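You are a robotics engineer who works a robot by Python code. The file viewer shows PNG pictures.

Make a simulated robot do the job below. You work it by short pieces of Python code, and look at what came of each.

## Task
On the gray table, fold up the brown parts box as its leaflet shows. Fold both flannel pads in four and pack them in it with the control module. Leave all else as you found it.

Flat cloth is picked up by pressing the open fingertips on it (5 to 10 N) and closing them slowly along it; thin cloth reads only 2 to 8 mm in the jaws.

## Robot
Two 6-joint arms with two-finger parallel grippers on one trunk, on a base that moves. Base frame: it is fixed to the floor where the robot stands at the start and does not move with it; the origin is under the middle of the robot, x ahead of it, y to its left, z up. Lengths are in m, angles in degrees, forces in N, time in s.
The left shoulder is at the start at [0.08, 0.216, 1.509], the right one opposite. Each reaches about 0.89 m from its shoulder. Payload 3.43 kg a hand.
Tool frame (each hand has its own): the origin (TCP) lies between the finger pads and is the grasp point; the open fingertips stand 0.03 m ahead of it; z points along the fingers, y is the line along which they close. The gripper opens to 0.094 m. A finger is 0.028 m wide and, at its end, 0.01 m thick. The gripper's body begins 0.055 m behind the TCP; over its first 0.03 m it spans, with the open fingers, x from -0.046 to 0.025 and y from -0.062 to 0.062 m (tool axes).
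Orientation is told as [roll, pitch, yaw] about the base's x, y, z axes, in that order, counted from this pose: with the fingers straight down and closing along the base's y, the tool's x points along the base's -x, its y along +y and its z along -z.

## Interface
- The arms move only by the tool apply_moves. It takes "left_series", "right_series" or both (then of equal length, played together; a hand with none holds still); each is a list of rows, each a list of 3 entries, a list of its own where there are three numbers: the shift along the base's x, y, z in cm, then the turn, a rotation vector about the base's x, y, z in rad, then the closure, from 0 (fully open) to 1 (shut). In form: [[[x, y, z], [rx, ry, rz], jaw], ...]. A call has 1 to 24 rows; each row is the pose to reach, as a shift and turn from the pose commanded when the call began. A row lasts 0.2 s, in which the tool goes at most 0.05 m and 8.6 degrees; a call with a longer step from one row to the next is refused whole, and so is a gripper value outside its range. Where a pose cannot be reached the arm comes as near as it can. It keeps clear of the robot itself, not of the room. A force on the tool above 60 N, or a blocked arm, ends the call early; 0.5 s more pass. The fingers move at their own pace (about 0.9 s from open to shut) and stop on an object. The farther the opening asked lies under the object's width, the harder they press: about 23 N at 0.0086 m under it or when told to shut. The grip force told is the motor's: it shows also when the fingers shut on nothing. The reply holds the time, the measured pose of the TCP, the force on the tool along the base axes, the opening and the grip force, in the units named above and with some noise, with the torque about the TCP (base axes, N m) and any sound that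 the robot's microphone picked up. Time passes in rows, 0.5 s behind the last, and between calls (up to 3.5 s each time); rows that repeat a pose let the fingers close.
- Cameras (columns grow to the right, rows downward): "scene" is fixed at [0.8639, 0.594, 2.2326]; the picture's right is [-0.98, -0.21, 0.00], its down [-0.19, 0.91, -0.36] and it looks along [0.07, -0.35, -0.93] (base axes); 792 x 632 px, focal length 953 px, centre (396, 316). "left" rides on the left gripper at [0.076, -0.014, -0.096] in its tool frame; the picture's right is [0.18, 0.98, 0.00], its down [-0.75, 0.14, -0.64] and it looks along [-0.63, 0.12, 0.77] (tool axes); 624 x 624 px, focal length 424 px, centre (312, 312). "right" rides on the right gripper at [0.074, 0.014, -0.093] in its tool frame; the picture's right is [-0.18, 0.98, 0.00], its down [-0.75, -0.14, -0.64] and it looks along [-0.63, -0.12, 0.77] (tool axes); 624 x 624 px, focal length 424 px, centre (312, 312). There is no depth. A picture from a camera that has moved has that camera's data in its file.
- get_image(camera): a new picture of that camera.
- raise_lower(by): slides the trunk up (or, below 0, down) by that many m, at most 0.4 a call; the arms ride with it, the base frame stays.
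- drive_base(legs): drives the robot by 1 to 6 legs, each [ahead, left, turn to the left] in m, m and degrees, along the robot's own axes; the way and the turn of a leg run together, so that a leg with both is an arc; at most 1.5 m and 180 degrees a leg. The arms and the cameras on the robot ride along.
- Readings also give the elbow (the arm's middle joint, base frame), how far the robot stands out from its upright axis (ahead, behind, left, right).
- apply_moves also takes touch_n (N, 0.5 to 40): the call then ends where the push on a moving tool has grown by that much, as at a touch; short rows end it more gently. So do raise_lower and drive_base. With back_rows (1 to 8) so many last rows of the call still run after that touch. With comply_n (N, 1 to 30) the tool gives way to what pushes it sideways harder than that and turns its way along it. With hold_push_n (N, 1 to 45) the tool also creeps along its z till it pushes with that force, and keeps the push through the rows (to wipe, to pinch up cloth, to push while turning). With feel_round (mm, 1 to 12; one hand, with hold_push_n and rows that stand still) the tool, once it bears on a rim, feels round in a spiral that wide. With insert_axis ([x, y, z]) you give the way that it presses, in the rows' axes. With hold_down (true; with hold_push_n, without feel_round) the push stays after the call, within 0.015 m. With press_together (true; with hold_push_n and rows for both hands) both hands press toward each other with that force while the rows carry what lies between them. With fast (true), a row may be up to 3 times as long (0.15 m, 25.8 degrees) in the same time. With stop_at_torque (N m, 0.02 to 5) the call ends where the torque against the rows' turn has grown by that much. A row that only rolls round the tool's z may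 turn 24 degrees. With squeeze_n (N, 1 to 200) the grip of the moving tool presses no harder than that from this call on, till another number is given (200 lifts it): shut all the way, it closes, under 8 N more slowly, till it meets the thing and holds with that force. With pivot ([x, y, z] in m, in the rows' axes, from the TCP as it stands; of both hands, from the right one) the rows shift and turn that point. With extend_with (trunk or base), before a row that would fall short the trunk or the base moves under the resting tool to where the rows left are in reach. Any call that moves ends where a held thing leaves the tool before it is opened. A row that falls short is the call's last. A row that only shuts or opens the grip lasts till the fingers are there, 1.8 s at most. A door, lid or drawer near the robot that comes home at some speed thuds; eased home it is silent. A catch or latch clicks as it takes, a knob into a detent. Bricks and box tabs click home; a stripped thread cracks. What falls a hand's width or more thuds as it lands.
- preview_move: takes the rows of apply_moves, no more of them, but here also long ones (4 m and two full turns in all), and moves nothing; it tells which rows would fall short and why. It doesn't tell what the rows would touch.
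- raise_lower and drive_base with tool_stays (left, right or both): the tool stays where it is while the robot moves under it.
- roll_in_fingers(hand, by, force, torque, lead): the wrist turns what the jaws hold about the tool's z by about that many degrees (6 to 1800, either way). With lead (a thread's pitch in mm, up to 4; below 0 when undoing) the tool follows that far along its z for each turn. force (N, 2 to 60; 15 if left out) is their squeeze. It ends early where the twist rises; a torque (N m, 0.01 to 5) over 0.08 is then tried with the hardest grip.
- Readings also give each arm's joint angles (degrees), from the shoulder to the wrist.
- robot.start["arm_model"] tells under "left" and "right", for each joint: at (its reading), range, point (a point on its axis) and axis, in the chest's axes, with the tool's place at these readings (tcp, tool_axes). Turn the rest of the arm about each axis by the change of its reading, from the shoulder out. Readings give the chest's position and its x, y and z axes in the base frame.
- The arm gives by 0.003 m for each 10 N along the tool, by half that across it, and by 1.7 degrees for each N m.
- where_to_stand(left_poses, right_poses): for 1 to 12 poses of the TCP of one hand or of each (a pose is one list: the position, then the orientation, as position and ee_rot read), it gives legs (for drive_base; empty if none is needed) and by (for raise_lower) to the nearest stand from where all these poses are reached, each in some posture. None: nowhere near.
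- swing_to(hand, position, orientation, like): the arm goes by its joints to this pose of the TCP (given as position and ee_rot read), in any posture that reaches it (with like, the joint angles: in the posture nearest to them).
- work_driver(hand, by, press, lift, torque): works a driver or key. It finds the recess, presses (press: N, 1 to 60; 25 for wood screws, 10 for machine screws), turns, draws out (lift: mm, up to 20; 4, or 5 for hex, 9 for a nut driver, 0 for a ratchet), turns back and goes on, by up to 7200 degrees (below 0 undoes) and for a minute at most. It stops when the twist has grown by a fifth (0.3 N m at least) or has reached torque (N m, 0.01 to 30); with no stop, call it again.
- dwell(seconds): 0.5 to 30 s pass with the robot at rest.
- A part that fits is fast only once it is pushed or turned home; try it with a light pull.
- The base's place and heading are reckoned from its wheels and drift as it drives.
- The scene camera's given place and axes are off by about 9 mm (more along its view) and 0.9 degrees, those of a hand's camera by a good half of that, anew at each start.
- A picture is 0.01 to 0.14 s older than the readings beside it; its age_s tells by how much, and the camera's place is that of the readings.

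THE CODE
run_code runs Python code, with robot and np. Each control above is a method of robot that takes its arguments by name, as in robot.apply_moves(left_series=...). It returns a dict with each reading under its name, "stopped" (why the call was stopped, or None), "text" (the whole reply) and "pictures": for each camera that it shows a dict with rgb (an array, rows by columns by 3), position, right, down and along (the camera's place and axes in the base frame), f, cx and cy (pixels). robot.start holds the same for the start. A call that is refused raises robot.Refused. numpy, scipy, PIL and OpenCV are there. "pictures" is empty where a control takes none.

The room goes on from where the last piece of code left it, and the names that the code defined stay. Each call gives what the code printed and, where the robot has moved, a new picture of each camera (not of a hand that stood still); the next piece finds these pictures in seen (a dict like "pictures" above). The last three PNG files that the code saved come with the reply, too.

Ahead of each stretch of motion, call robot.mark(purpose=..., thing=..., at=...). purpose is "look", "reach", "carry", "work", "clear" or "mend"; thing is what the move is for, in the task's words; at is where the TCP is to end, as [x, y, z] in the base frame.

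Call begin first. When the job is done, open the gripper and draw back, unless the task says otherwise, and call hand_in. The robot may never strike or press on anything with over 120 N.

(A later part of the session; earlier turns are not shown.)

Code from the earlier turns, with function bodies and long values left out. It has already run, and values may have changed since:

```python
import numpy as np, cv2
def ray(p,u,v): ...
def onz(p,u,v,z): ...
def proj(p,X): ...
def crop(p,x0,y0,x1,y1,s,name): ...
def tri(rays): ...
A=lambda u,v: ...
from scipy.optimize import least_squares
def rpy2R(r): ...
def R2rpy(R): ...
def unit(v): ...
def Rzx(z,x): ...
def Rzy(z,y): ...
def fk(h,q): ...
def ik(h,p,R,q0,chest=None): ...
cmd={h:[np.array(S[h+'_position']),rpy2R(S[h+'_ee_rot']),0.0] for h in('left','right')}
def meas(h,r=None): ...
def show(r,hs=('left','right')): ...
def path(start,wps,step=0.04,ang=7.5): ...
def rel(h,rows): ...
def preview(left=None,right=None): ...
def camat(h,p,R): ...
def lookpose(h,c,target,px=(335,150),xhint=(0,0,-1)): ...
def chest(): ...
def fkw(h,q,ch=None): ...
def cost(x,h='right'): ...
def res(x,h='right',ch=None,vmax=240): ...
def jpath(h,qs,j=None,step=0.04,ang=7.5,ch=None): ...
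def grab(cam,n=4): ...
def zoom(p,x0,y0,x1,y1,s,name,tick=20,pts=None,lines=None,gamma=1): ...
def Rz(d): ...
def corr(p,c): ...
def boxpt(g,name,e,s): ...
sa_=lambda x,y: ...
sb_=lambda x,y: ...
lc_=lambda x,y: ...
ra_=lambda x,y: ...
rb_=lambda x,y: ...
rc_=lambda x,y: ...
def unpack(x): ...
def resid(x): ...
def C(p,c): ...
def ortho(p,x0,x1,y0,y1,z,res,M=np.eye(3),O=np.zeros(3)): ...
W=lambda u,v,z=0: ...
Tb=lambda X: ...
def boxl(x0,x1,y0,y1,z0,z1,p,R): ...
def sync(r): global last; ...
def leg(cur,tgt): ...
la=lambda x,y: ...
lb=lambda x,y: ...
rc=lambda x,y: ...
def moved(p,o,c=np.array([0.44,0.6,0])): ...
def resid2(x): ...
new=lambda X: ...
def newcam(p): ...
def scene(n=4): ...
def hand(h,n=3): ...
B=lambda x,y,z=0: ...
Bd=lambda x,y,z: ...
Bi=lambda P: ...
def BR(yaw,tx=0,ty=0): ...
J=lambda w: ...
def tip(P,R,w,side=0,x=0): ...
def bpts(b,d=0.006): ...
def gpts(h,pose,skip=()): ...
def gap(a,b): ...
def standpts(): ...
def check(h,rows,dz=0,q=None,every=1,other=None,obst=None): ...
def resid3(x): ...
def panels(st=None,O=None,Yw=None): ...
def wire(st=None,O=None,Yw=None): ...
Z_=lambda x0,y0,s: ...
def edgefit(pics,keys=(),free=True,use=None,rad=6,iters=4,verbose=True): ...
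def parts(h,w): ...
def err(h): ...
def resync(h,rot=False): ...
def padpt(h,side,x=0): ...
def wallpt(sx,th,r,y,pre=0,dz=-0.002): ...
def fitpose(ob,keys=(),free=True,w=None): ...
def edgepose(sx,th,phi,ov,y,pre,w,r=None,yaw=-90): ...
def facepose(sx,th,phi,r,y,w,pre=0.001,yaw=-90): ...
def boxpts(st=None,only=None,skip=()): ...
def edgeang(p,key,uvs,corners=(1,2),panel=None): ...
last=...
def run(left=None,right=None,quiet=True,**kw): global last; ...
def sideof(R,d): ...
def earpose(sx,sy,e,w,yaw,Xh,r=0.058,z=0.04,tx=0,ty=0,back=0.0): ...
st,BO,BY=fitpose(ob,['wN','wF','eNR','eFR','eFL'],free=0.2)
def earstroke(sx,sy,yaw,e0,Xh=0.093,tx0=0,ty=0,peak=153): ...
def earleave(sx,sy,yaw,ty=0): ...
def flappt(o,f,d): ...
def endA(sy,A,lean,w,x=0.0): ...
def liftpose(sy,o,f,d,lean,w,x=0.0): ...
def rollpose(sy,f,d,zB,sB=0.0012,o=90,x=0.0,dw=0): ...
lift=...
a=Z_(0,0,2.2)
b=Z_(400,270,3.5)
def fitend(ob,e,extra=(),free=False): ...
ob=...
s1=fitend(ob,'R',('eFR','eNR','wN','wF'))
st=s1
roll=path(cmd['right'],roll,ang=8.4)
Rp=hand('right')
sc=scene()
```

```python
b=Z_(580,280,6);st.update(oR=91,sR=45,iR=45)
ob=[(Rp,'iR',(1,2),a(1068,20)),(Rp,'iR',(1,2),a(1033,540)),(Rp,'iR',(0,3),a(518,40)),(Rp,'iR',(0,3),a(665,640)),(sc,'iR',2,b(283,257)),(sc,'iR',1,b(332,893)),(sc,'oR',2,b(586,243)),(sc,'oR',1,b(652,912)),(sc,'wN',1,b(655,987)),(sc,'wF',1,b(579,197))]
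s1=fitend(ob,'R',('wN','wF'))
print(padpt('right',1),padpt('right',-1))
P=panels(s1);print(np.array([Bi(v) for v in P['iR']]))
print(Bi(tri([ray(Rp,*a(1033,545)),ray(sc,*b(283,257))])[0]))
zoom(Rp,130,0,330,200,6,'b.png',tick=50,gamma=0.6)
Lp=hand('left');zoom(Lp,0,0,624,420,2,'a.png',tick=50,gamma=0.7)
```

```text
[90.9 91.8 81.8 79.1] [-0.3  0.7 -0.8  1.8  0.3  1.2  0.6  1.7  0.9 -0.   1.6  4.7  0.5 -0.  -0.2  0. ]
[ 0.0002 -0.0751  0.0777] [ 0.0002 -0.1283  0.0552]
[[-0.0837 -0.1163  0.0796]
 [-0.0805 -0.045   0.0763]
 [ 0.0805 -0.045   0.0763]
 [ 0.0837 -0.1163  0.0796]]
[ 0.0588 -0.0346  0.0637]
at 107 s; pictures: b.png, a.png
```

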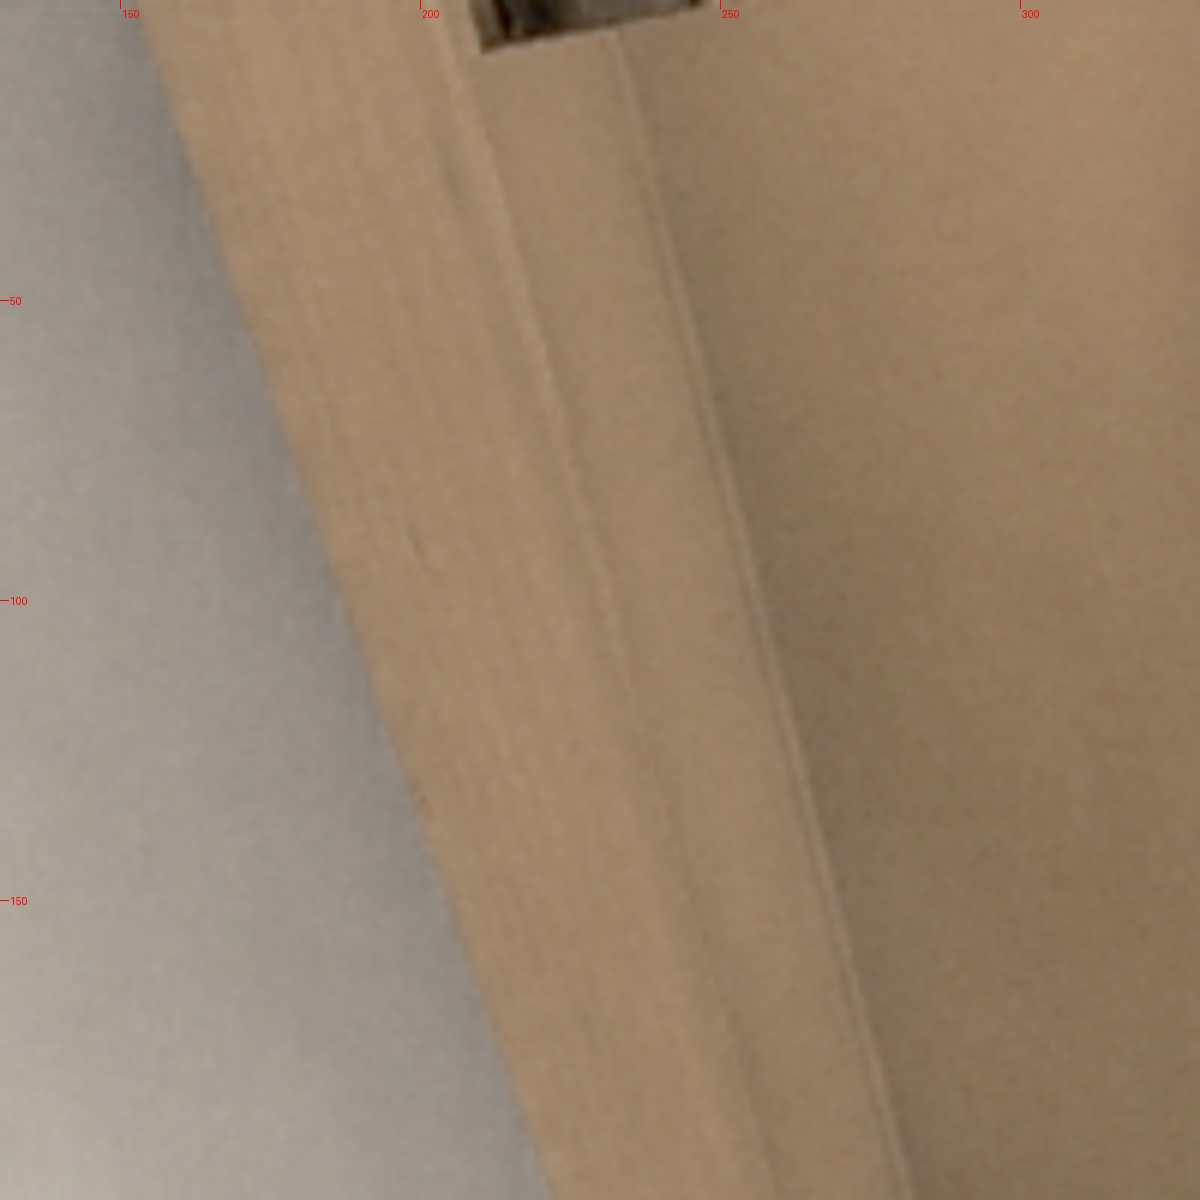

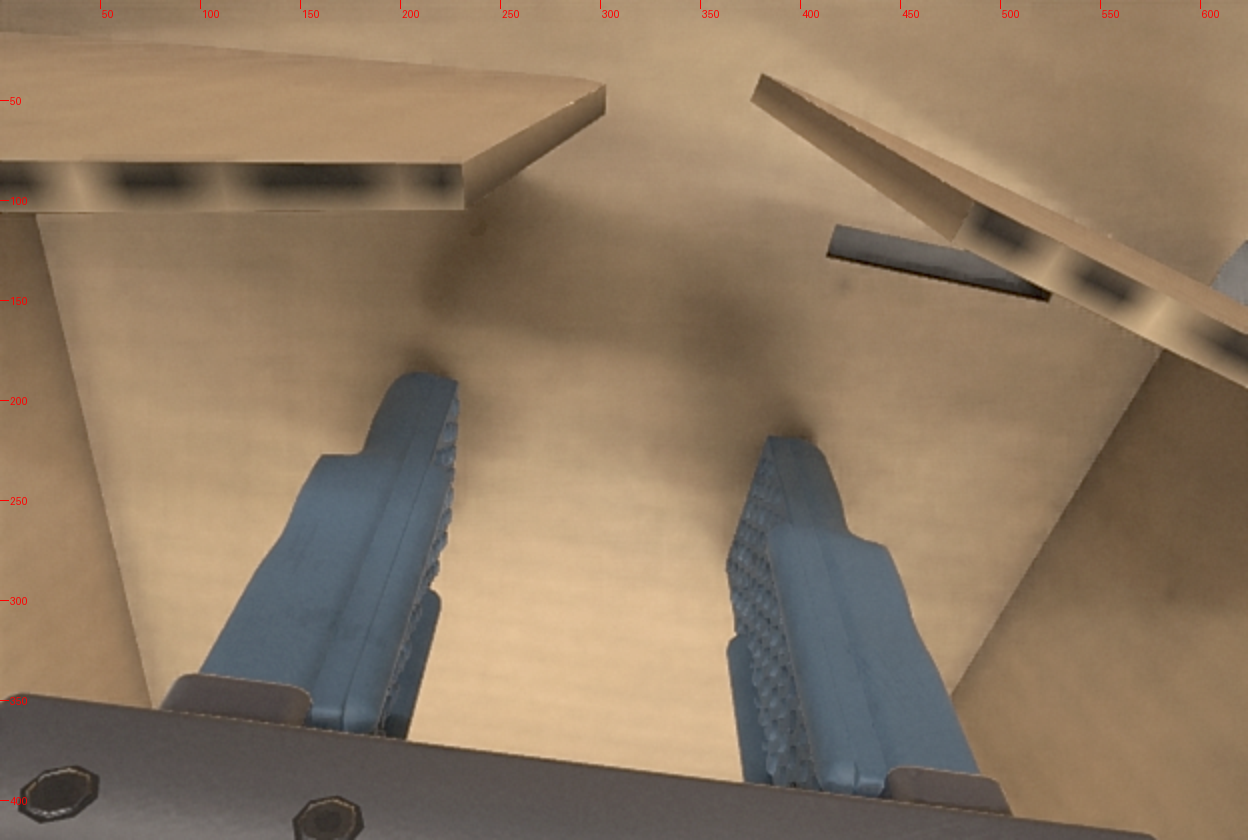

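```python
st=s1
roll=[rollpose(-1,90,0.041,0.056,sB=0.006,o=88.5),rollpose(-1,86,0.041,0.057,sB=0.0075,o=85)]
robot.mark(purpose='work',thing='brown parts box, right inner wall',at=roll[-1][0].tolist())
r=run(right=path(cmd['right'],roll,ang=8.4));err('left');err('right');print(padpt('right',1),padpt('right',-1))
Rp=hand('right');sc=scene();st.update(oR=85,sR=43,iR=43,eFR=86,eNR=86)
zoom(Rp,0,0,624,420,2.2,'b.png',tick=50,lines=wire());zoom(sc,580,280,760,470,6,'a.png',tick=50,gamma=0.7)
```

```text
left meas-cmd mm [ 1.4 -0.9  6.3] rot [ 0.2  -0.1   0.15] F [-0.5  1.8 16.7] T [0.   0.24 0.09] w 0.0504
right meas-cmd mm [ 0.1 -0.5  0.4] rot [ 0.1  -0.   -0.15] F [-0.1 -1.1  0.4] T [ 0.34  0.13 -0.02] w 0.0548
[ 0.0002 -0.0846  0.0874] [ 0.0001 -0.1303  0.0573]
at 108 s; pictures: scene, right, b.png, a.png
```

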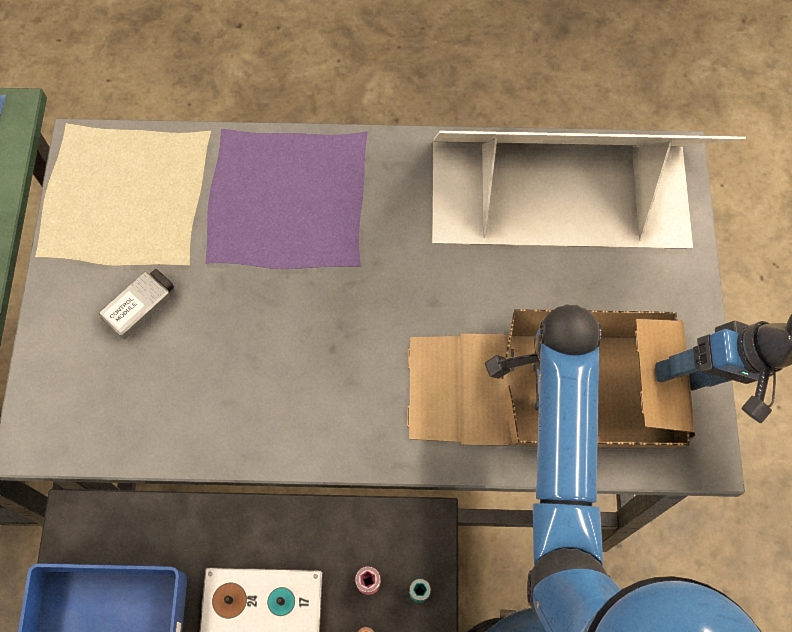

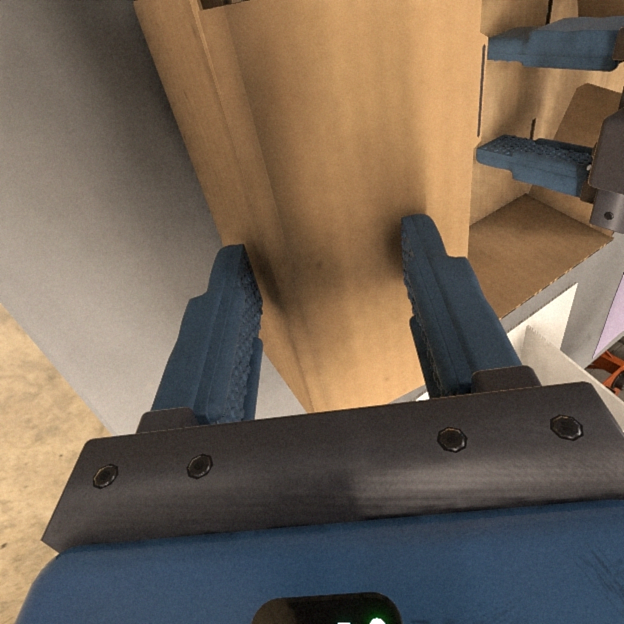

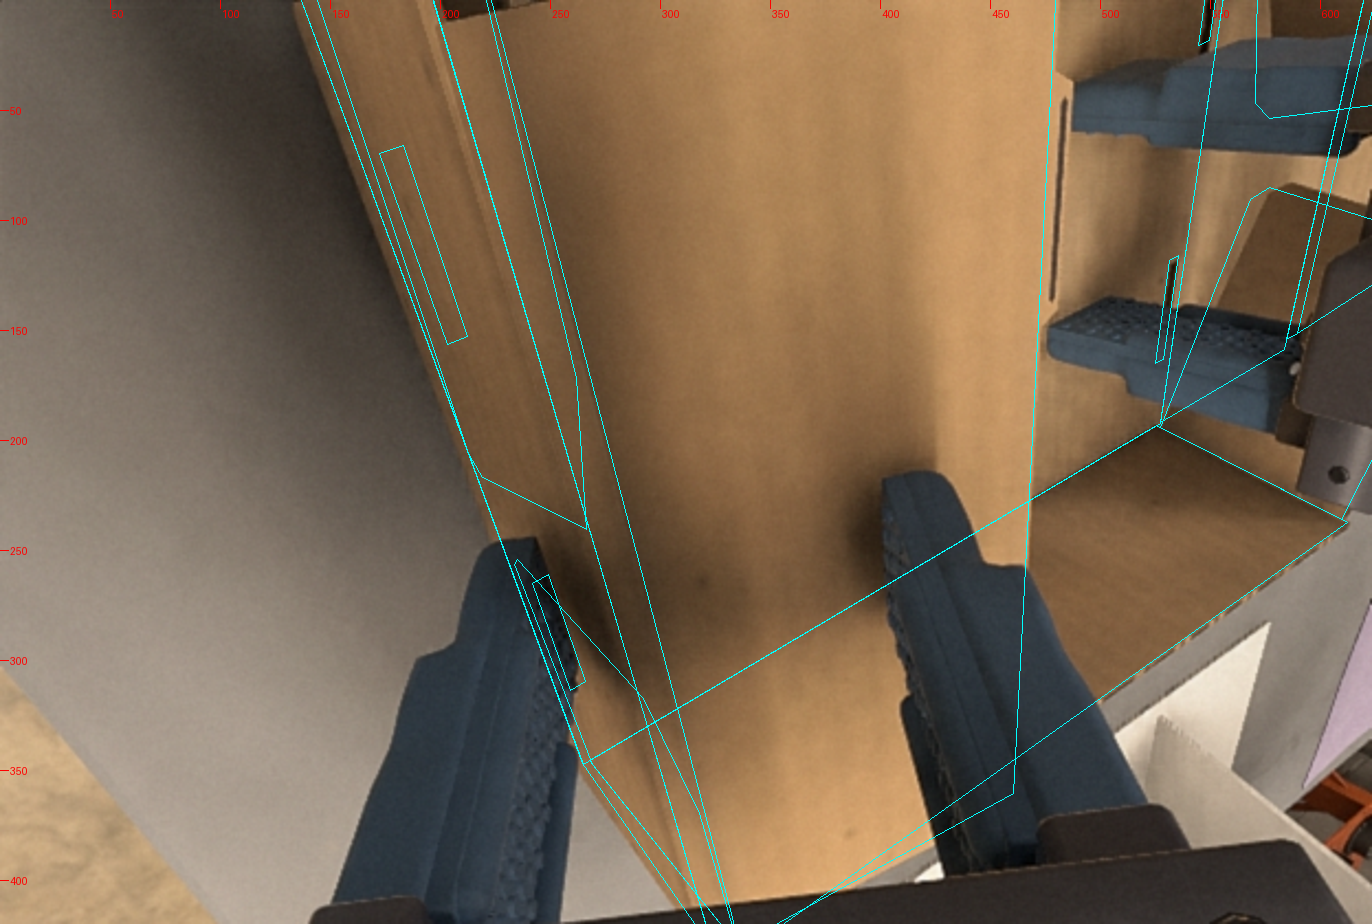

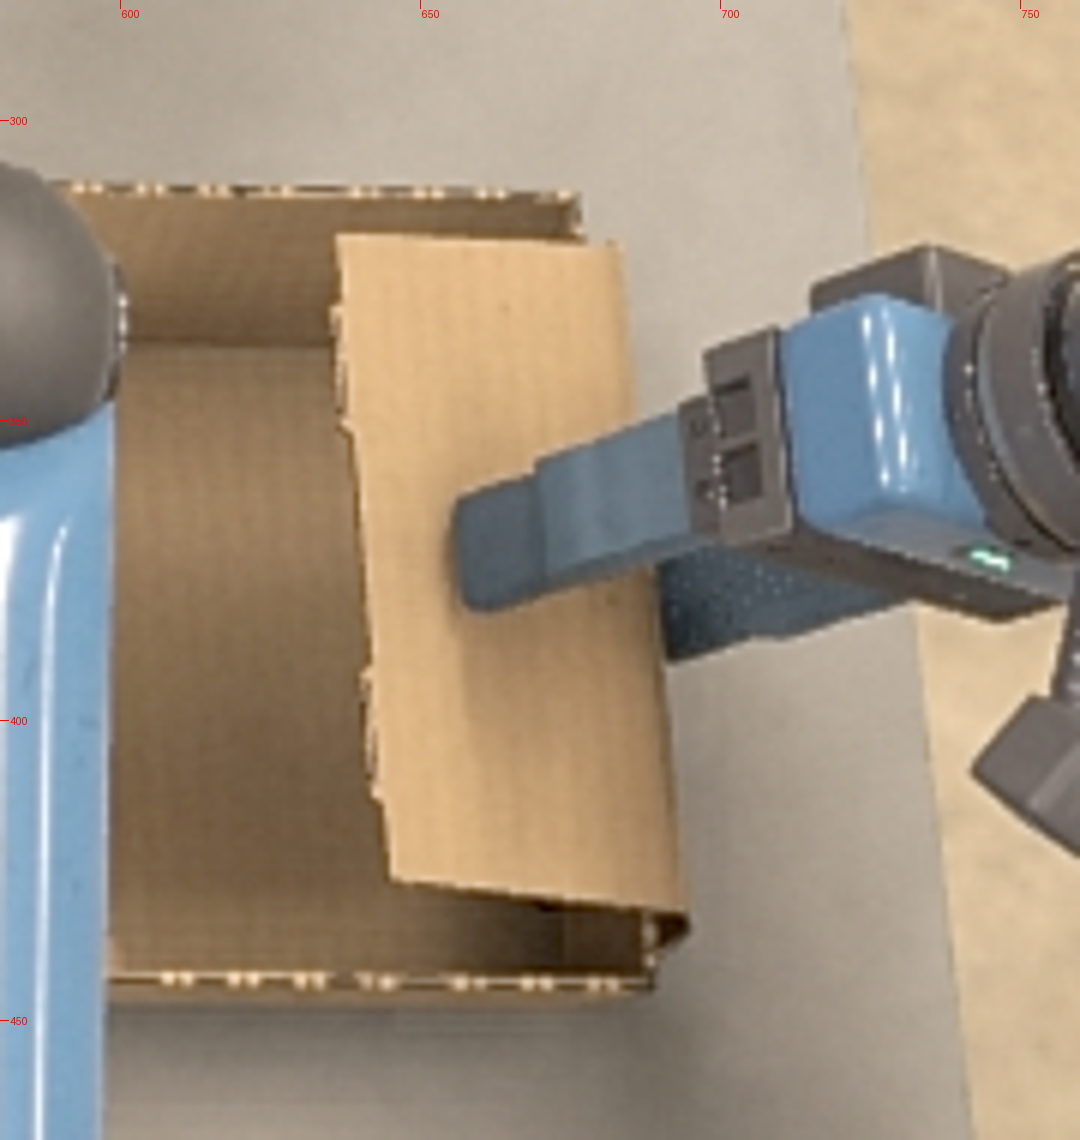

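```python
roll=[rollpose(-1,f,0.0415,zB,sB=sB,o=o) for f,zB,sB,o in((96,.056,.0075,85),(107,.054,.007,85),(118,.051,.0065,85.5),(129,.047,.0055,86),(139,.043,.0045,86.5))]
r=run(right=path(cmd['right'],roll,ang=8.4));err('left');err('right');print(padpt('right',1),padpt('right',-1),r['right_gripper_force'])
Rp=hand('right');sc=scene();st.update(oR=86.5,sR=69,iR=69,eFR=88,eNR=88)
zoom(Rp,0,0,624,420,2.2,'b.png',tick=50,lines=wire());zoom(sc,580,280,760,470,6,'a.png',tick=50,gamma=0.7)
```

```text
left meas-cmd mm [ 1.2 -0.8  6.3] rot [ 0.2  -0.2   0.15] F [ 1.7  1.3 15.7] T [0.01 0.27 0.02] w 0.05
right meas-cmd mm [0.2 1.6 9.6] rot [ 1.04 -0.2  -0.05] F [-2.3  0.4 19. ] T [ 0.71 -0.14  0.01] w 0.0377
[ 0.0003 -0.088   0.0583] [ 0.0003 -0.1252  0.0523] 2.8
at 110 s; pictures: scene, right, b.png, a.png
```

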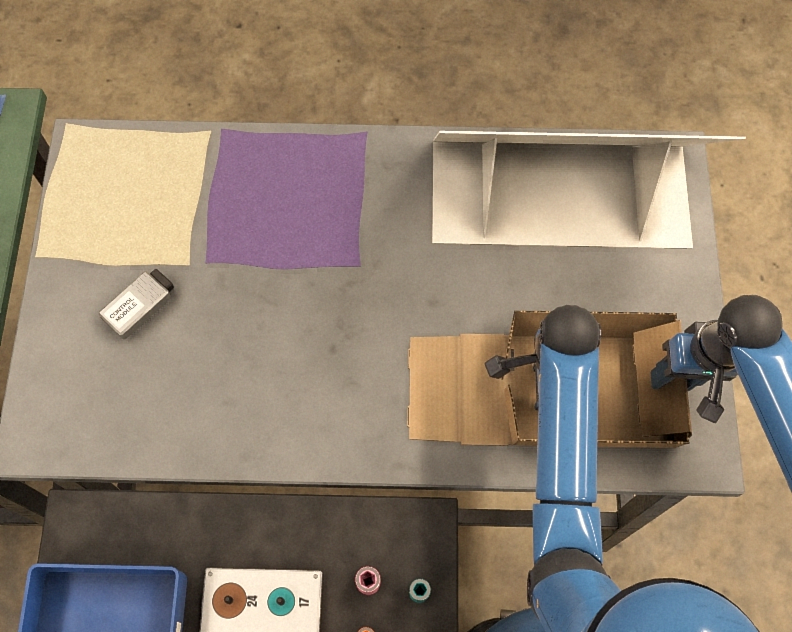

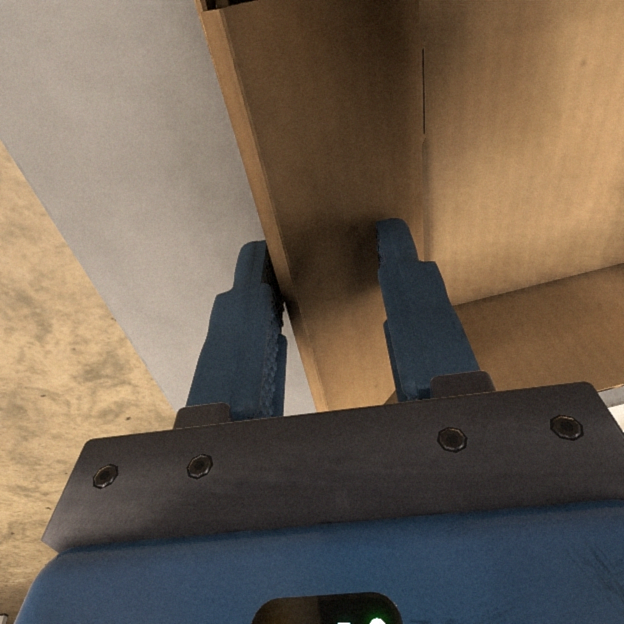

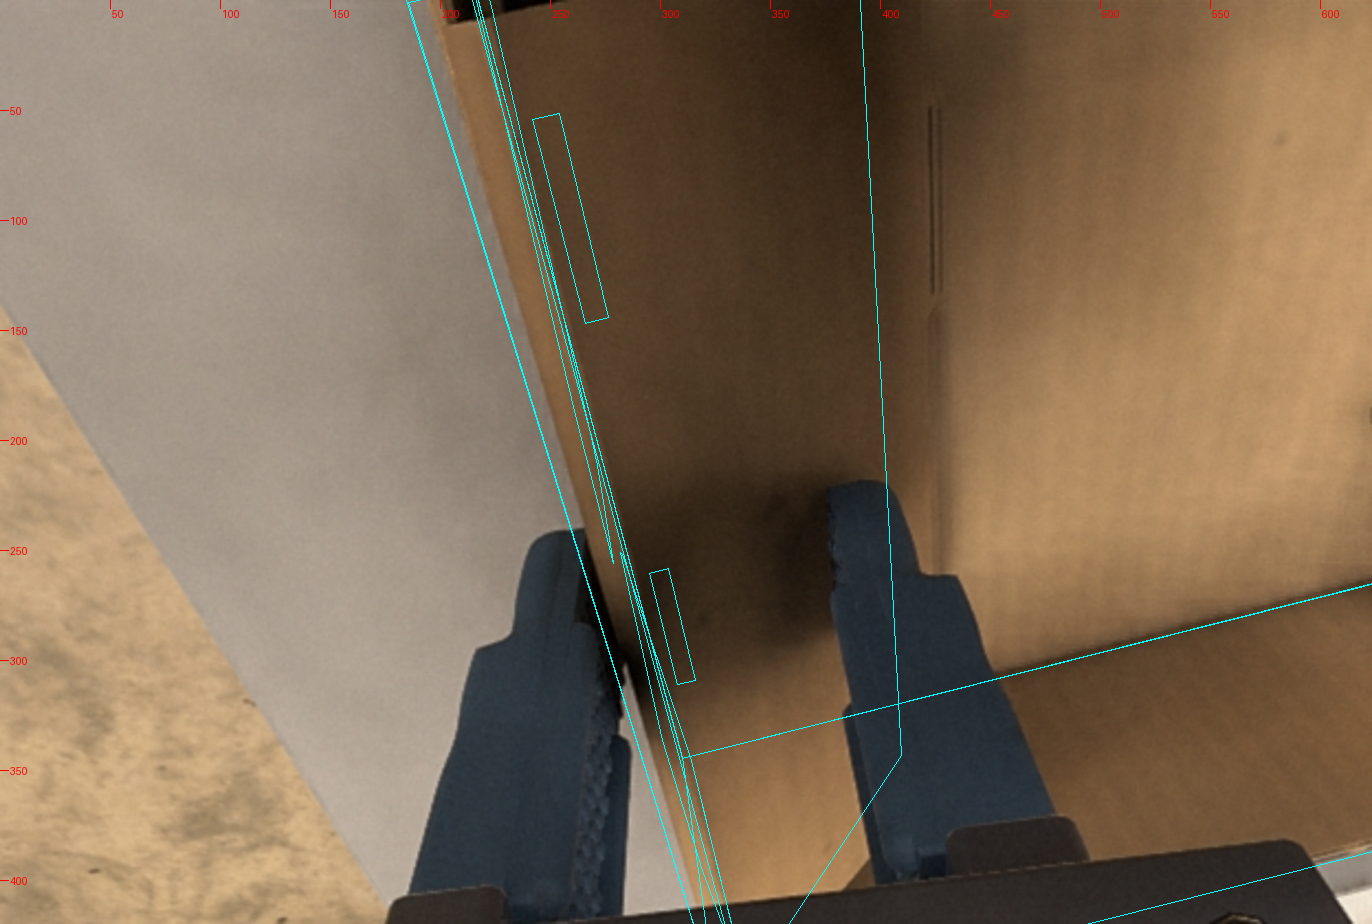

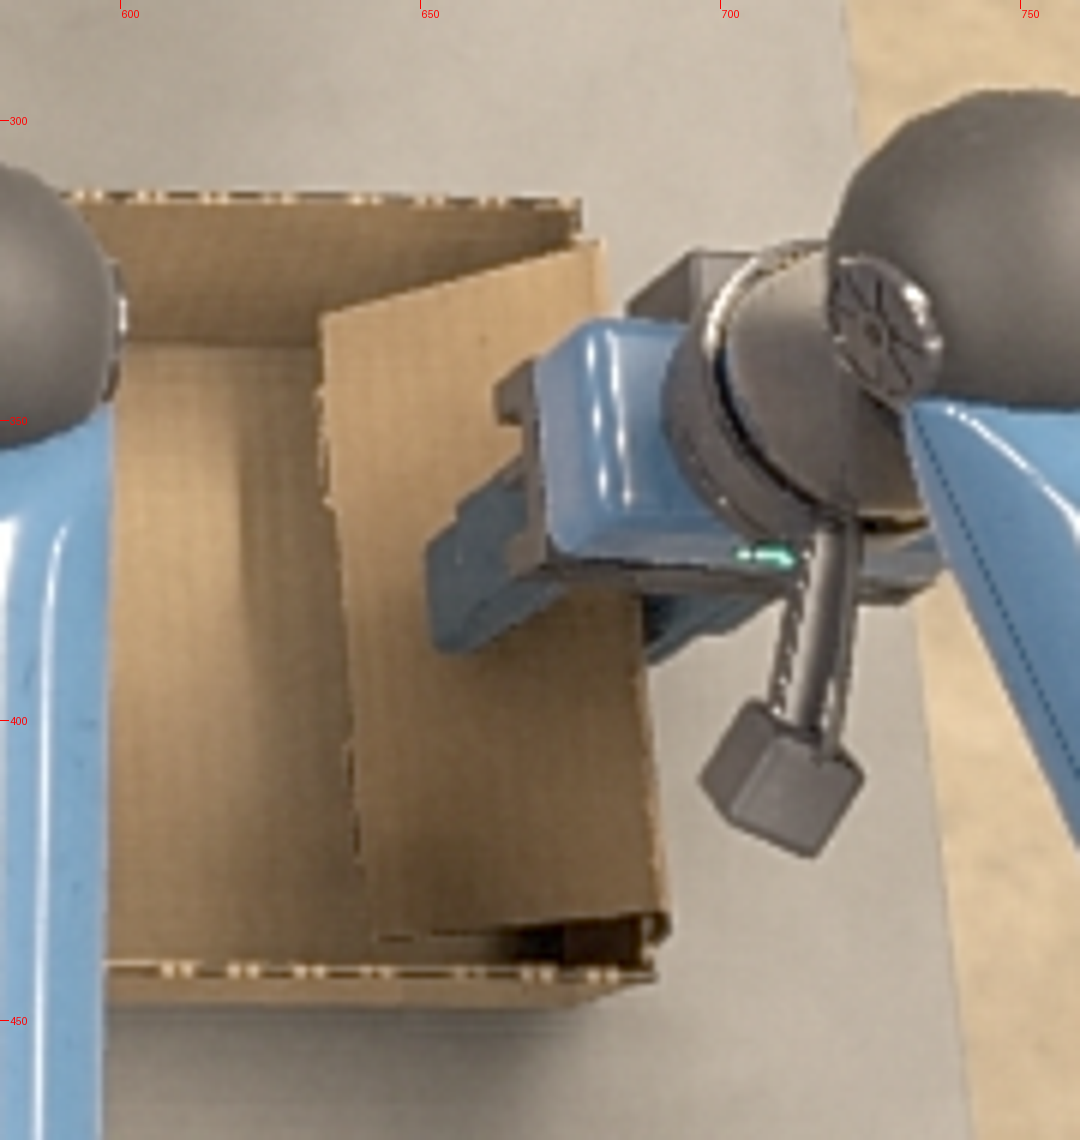

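```python
st.update(oR=87,sR=62,iR=62)
ob=[(Rp,'iR',(1,2),a(928,60)),(Rp,'iR',(1,2),a(930,540)),(Rp,'iR',(0,3),a(478,22)),(sc,'iR',2,b(323,316)),(sc,'iR',1,b(378,938)),(sc,'oR',2,b(598,243)),(sc,'oR',1,b(664,915)),(sc,'wN',1,b(653,977)),(sc,'wF',1,b(579,204))]
s1=fitend(ob,'R',('wN','wF'))
sc=scene(10)
zoom(sc,655,415,705,455,22,'a.png',tick=10,gamma=0.6);zoom(sc,650,300,700,340,22,'b.png',tick=10,gamma=0.6);zoom(Rp,170,0,330,330,3.6,'c.png',gamma=0.55)
```

```text
[ 86.7 130.   83.7  80.7] [-1.3  2.   0.6 -0.3  1.4 -0.9  1.7  2.5  0.1  3.5  4.2  0.7 -0.   0.  -0. ]
at 110 s; pictures: a.png, b.png, c.png
```

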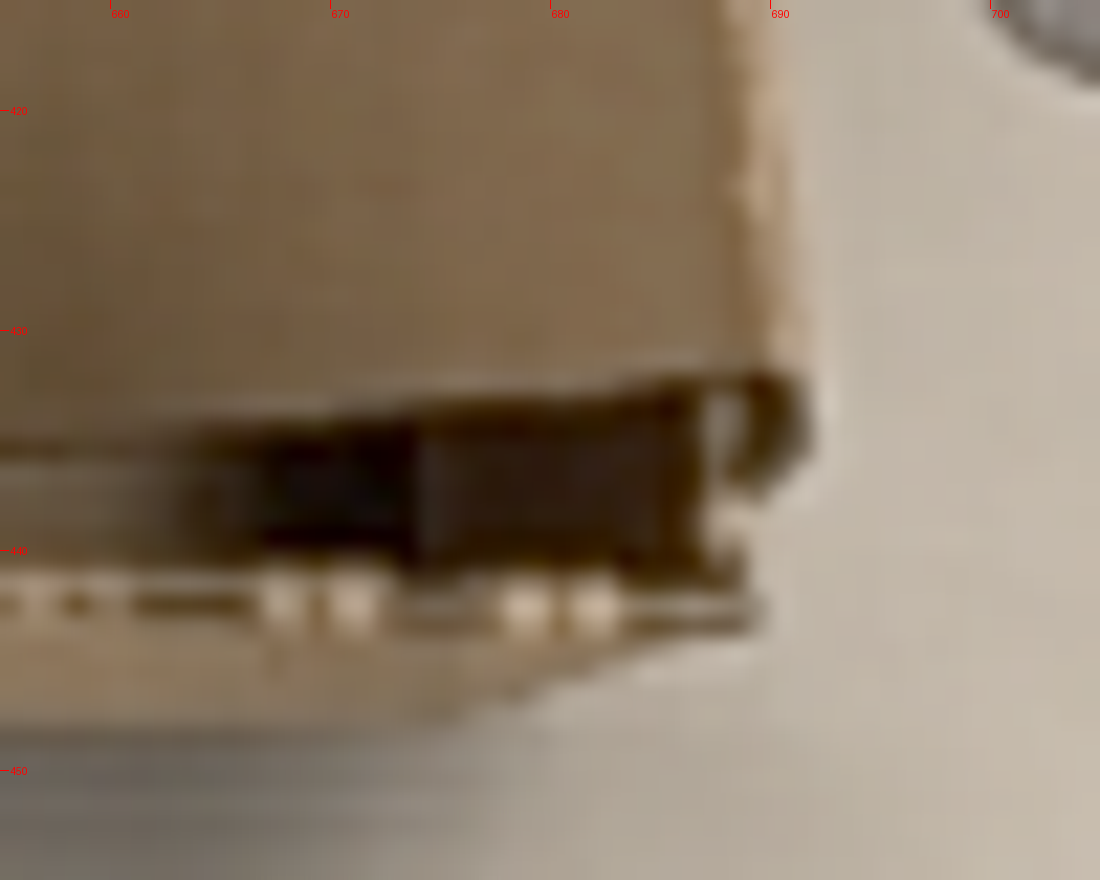

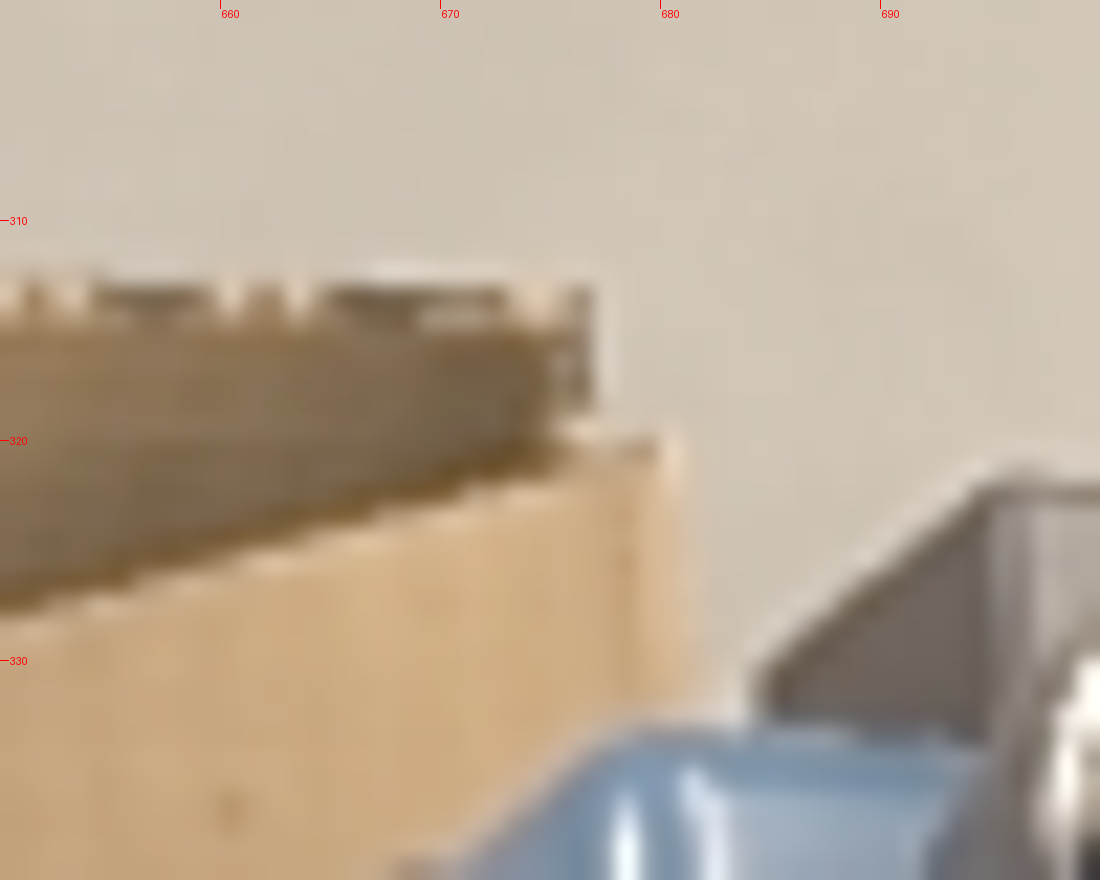

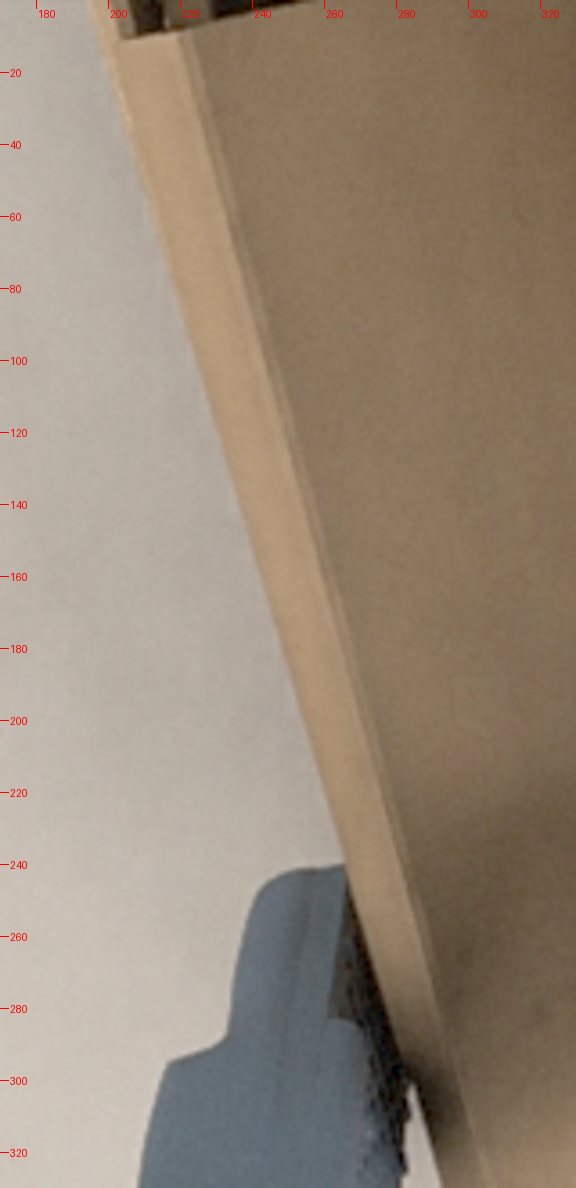

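```python
st=s1
roll=[rollpose(-1,f,0.0405,zB,sB=sB,o=o) for f,zB,sB,o in((140,.043,.0025,88.5),(147,.041,.0012,90),(154,.039,.0008,90),(161,.0372,.0008,90))]
print([(round(float(np.degrees(np.arcsin((Rz(BY).T@R)[1,2]))),1),round(0.094*(1-j),3),Bi(p)) for p,R,j in roll],Bi(cmd['right'][0]))
r=run(right=path(cmd['right'],roll,ang=8.4));err('left');err('right');print(padpt('right',1),padpt('right',-1),r['right_gripper_force'])
Rp=hand('right');sc=scene();st.update(oR=90,sR=80,iR=80,eFR=90,eNR=90)
zoom(Rp,0,0,624,420,2.2,'b.png',tick=50,lines=wire(),gamma=.7);zoom(sc,580,280,760,470,6,'a.png',tick=50,gamma=0.7)
```

```text
[(7.0, np.float64(0.035), array([ 0.    , -0.1112,  0.0749])), (3.6, np.float64(0.031), array([ 0.    , -0.11  ,  0.0719])), (2.2, np.float64(0.026), array([ 0.    , -0.1112,  0.0695])), (1.0, np.float64(0.022), array([ 0.    , -0.1127,  0.0674]))] [-0.     -0.113   0.0753]
left meas-cmd mm [ 1.1 -0.8  6.4] rot [ 0.1  -0.2   0.15] F [ 3.5  0.3 14.7] T [0.01 0.26 0.03] w 0.0499
right meas-cmd mm [ 0.3  3.5 10.6] rot [ 1.22 -0.4  -0.05] F [-3.   2.7 22.6] T [ 0.45 -0.   -0.11] w 0.0351
[ 0.0005 -0.0905  0.0487] [ 0.0005 -0.1256  0.0473] 20.7
at 112 s; pictures: scene, right, b.png, a.png
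```

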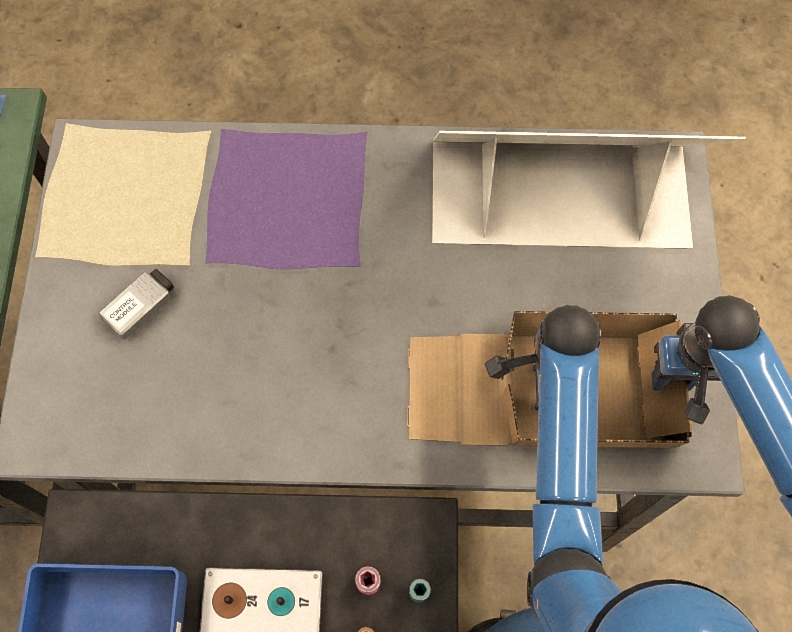

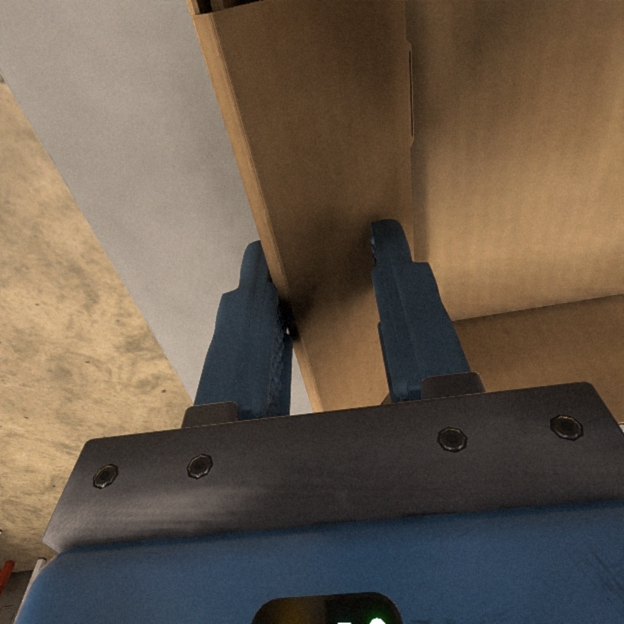

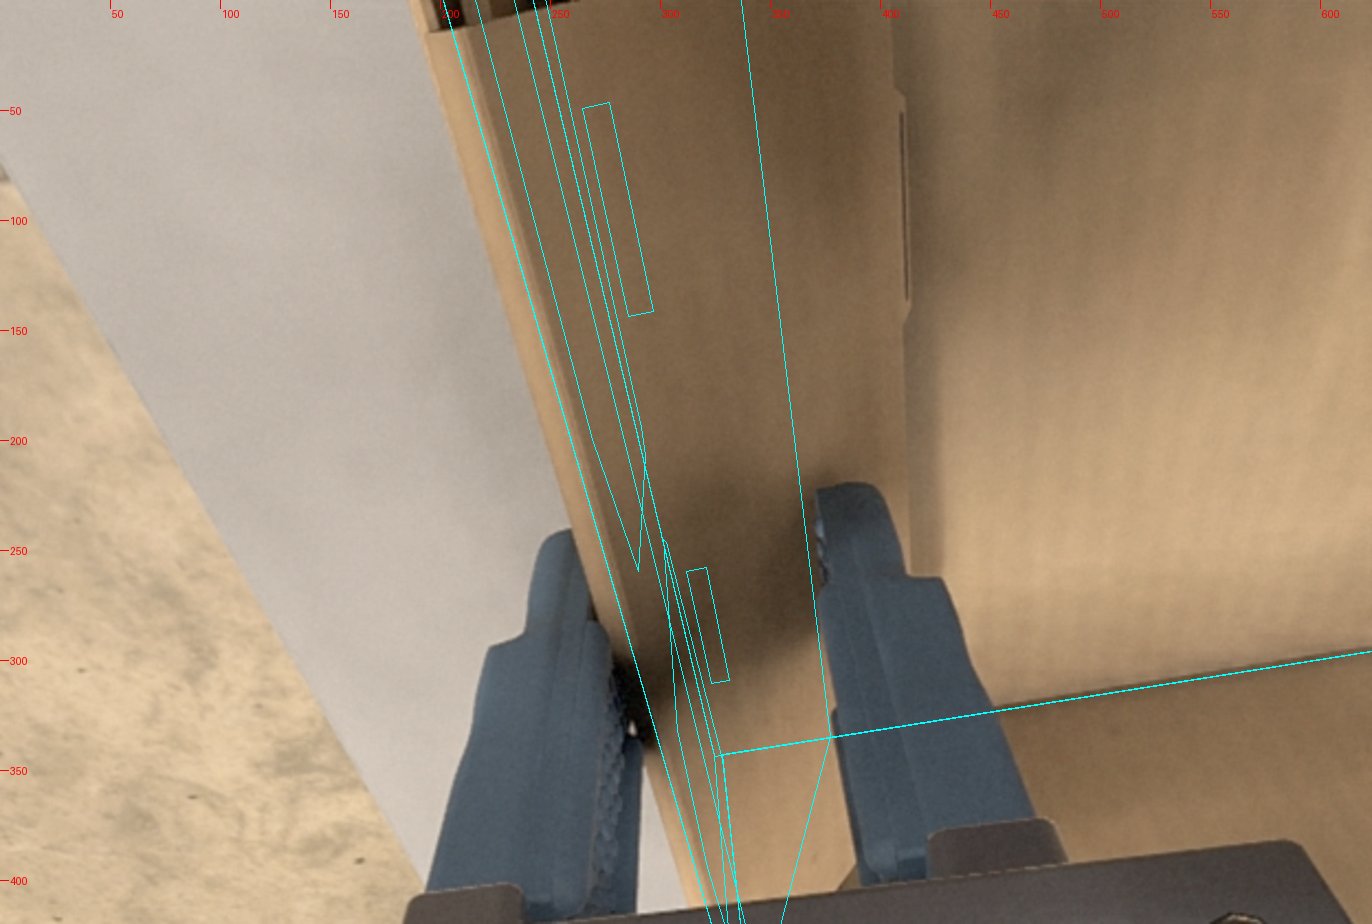

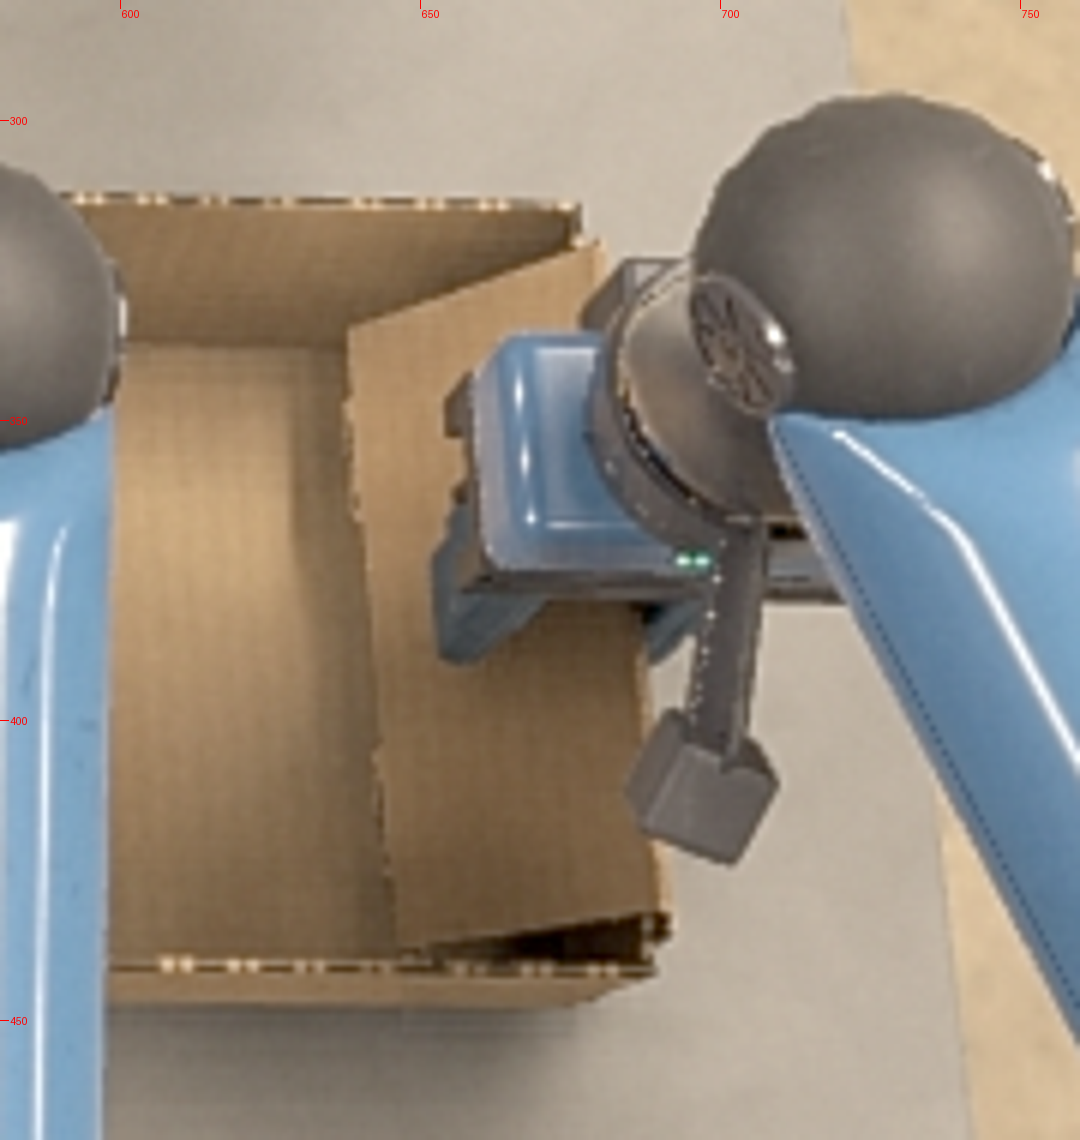

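```python
print(last['t'],Bi(cmd['right'][0]),Bi(meas('right')[0]))
roll=[rollpose(-1,133,0.041,0.047,sB=0.003,o=87.5),rollpose(-1,125,0.041,0.049,sB=0.002,o=88.5),rollpose(-1,120,0.041,0.050,sB=0.0003,o=89.5)]
robot.mark(purpose='mend',thing='brown parts box, right inner wall',at=roll[-1][0].tolist())
r=run(right=path(cmd['right'],roll,ang=8.4));err('left');err('right');print(padpt('right',1),padpt('right',-1),r['right_gripper_force'])
Rp=hand('right');sc=scene(8);st.update(oR=89,sR=60,iR=60,eFR=90,eNR=90)
zoom(Rp,0,0,624,420,2.2,'b.png',tick=50,lines=wire(),gamma=.7);zoom(sc,580,280,760,470,6,'a.png',tick=50,gamma=0.7)
```

```text
111.1 [ 0.     -0.1127  0.0674] [ 0.0003 -0.1092  0.078 ]
left meas-cmd mm [ 1.2 -0.8  6.3] rot [ 0.2  -0.1   0.15] F [-1.2  2.1 16.5] T [0.03 0.22 0.03] w 0.0499
right meas-cmd mm [-0.4 -1.1 -0.6] rot [ 0.07 -0.   -0.05] F [-0.1 -4.  -1.1] T [ 0.25 -0.08 -0.15] w 0.0435
[-0.0004 -0.0815  0.0581] [-0.0005 -0.1241  0.0493] 2.4
at 113 s; pictures: scene, right, b.png, a.png
```

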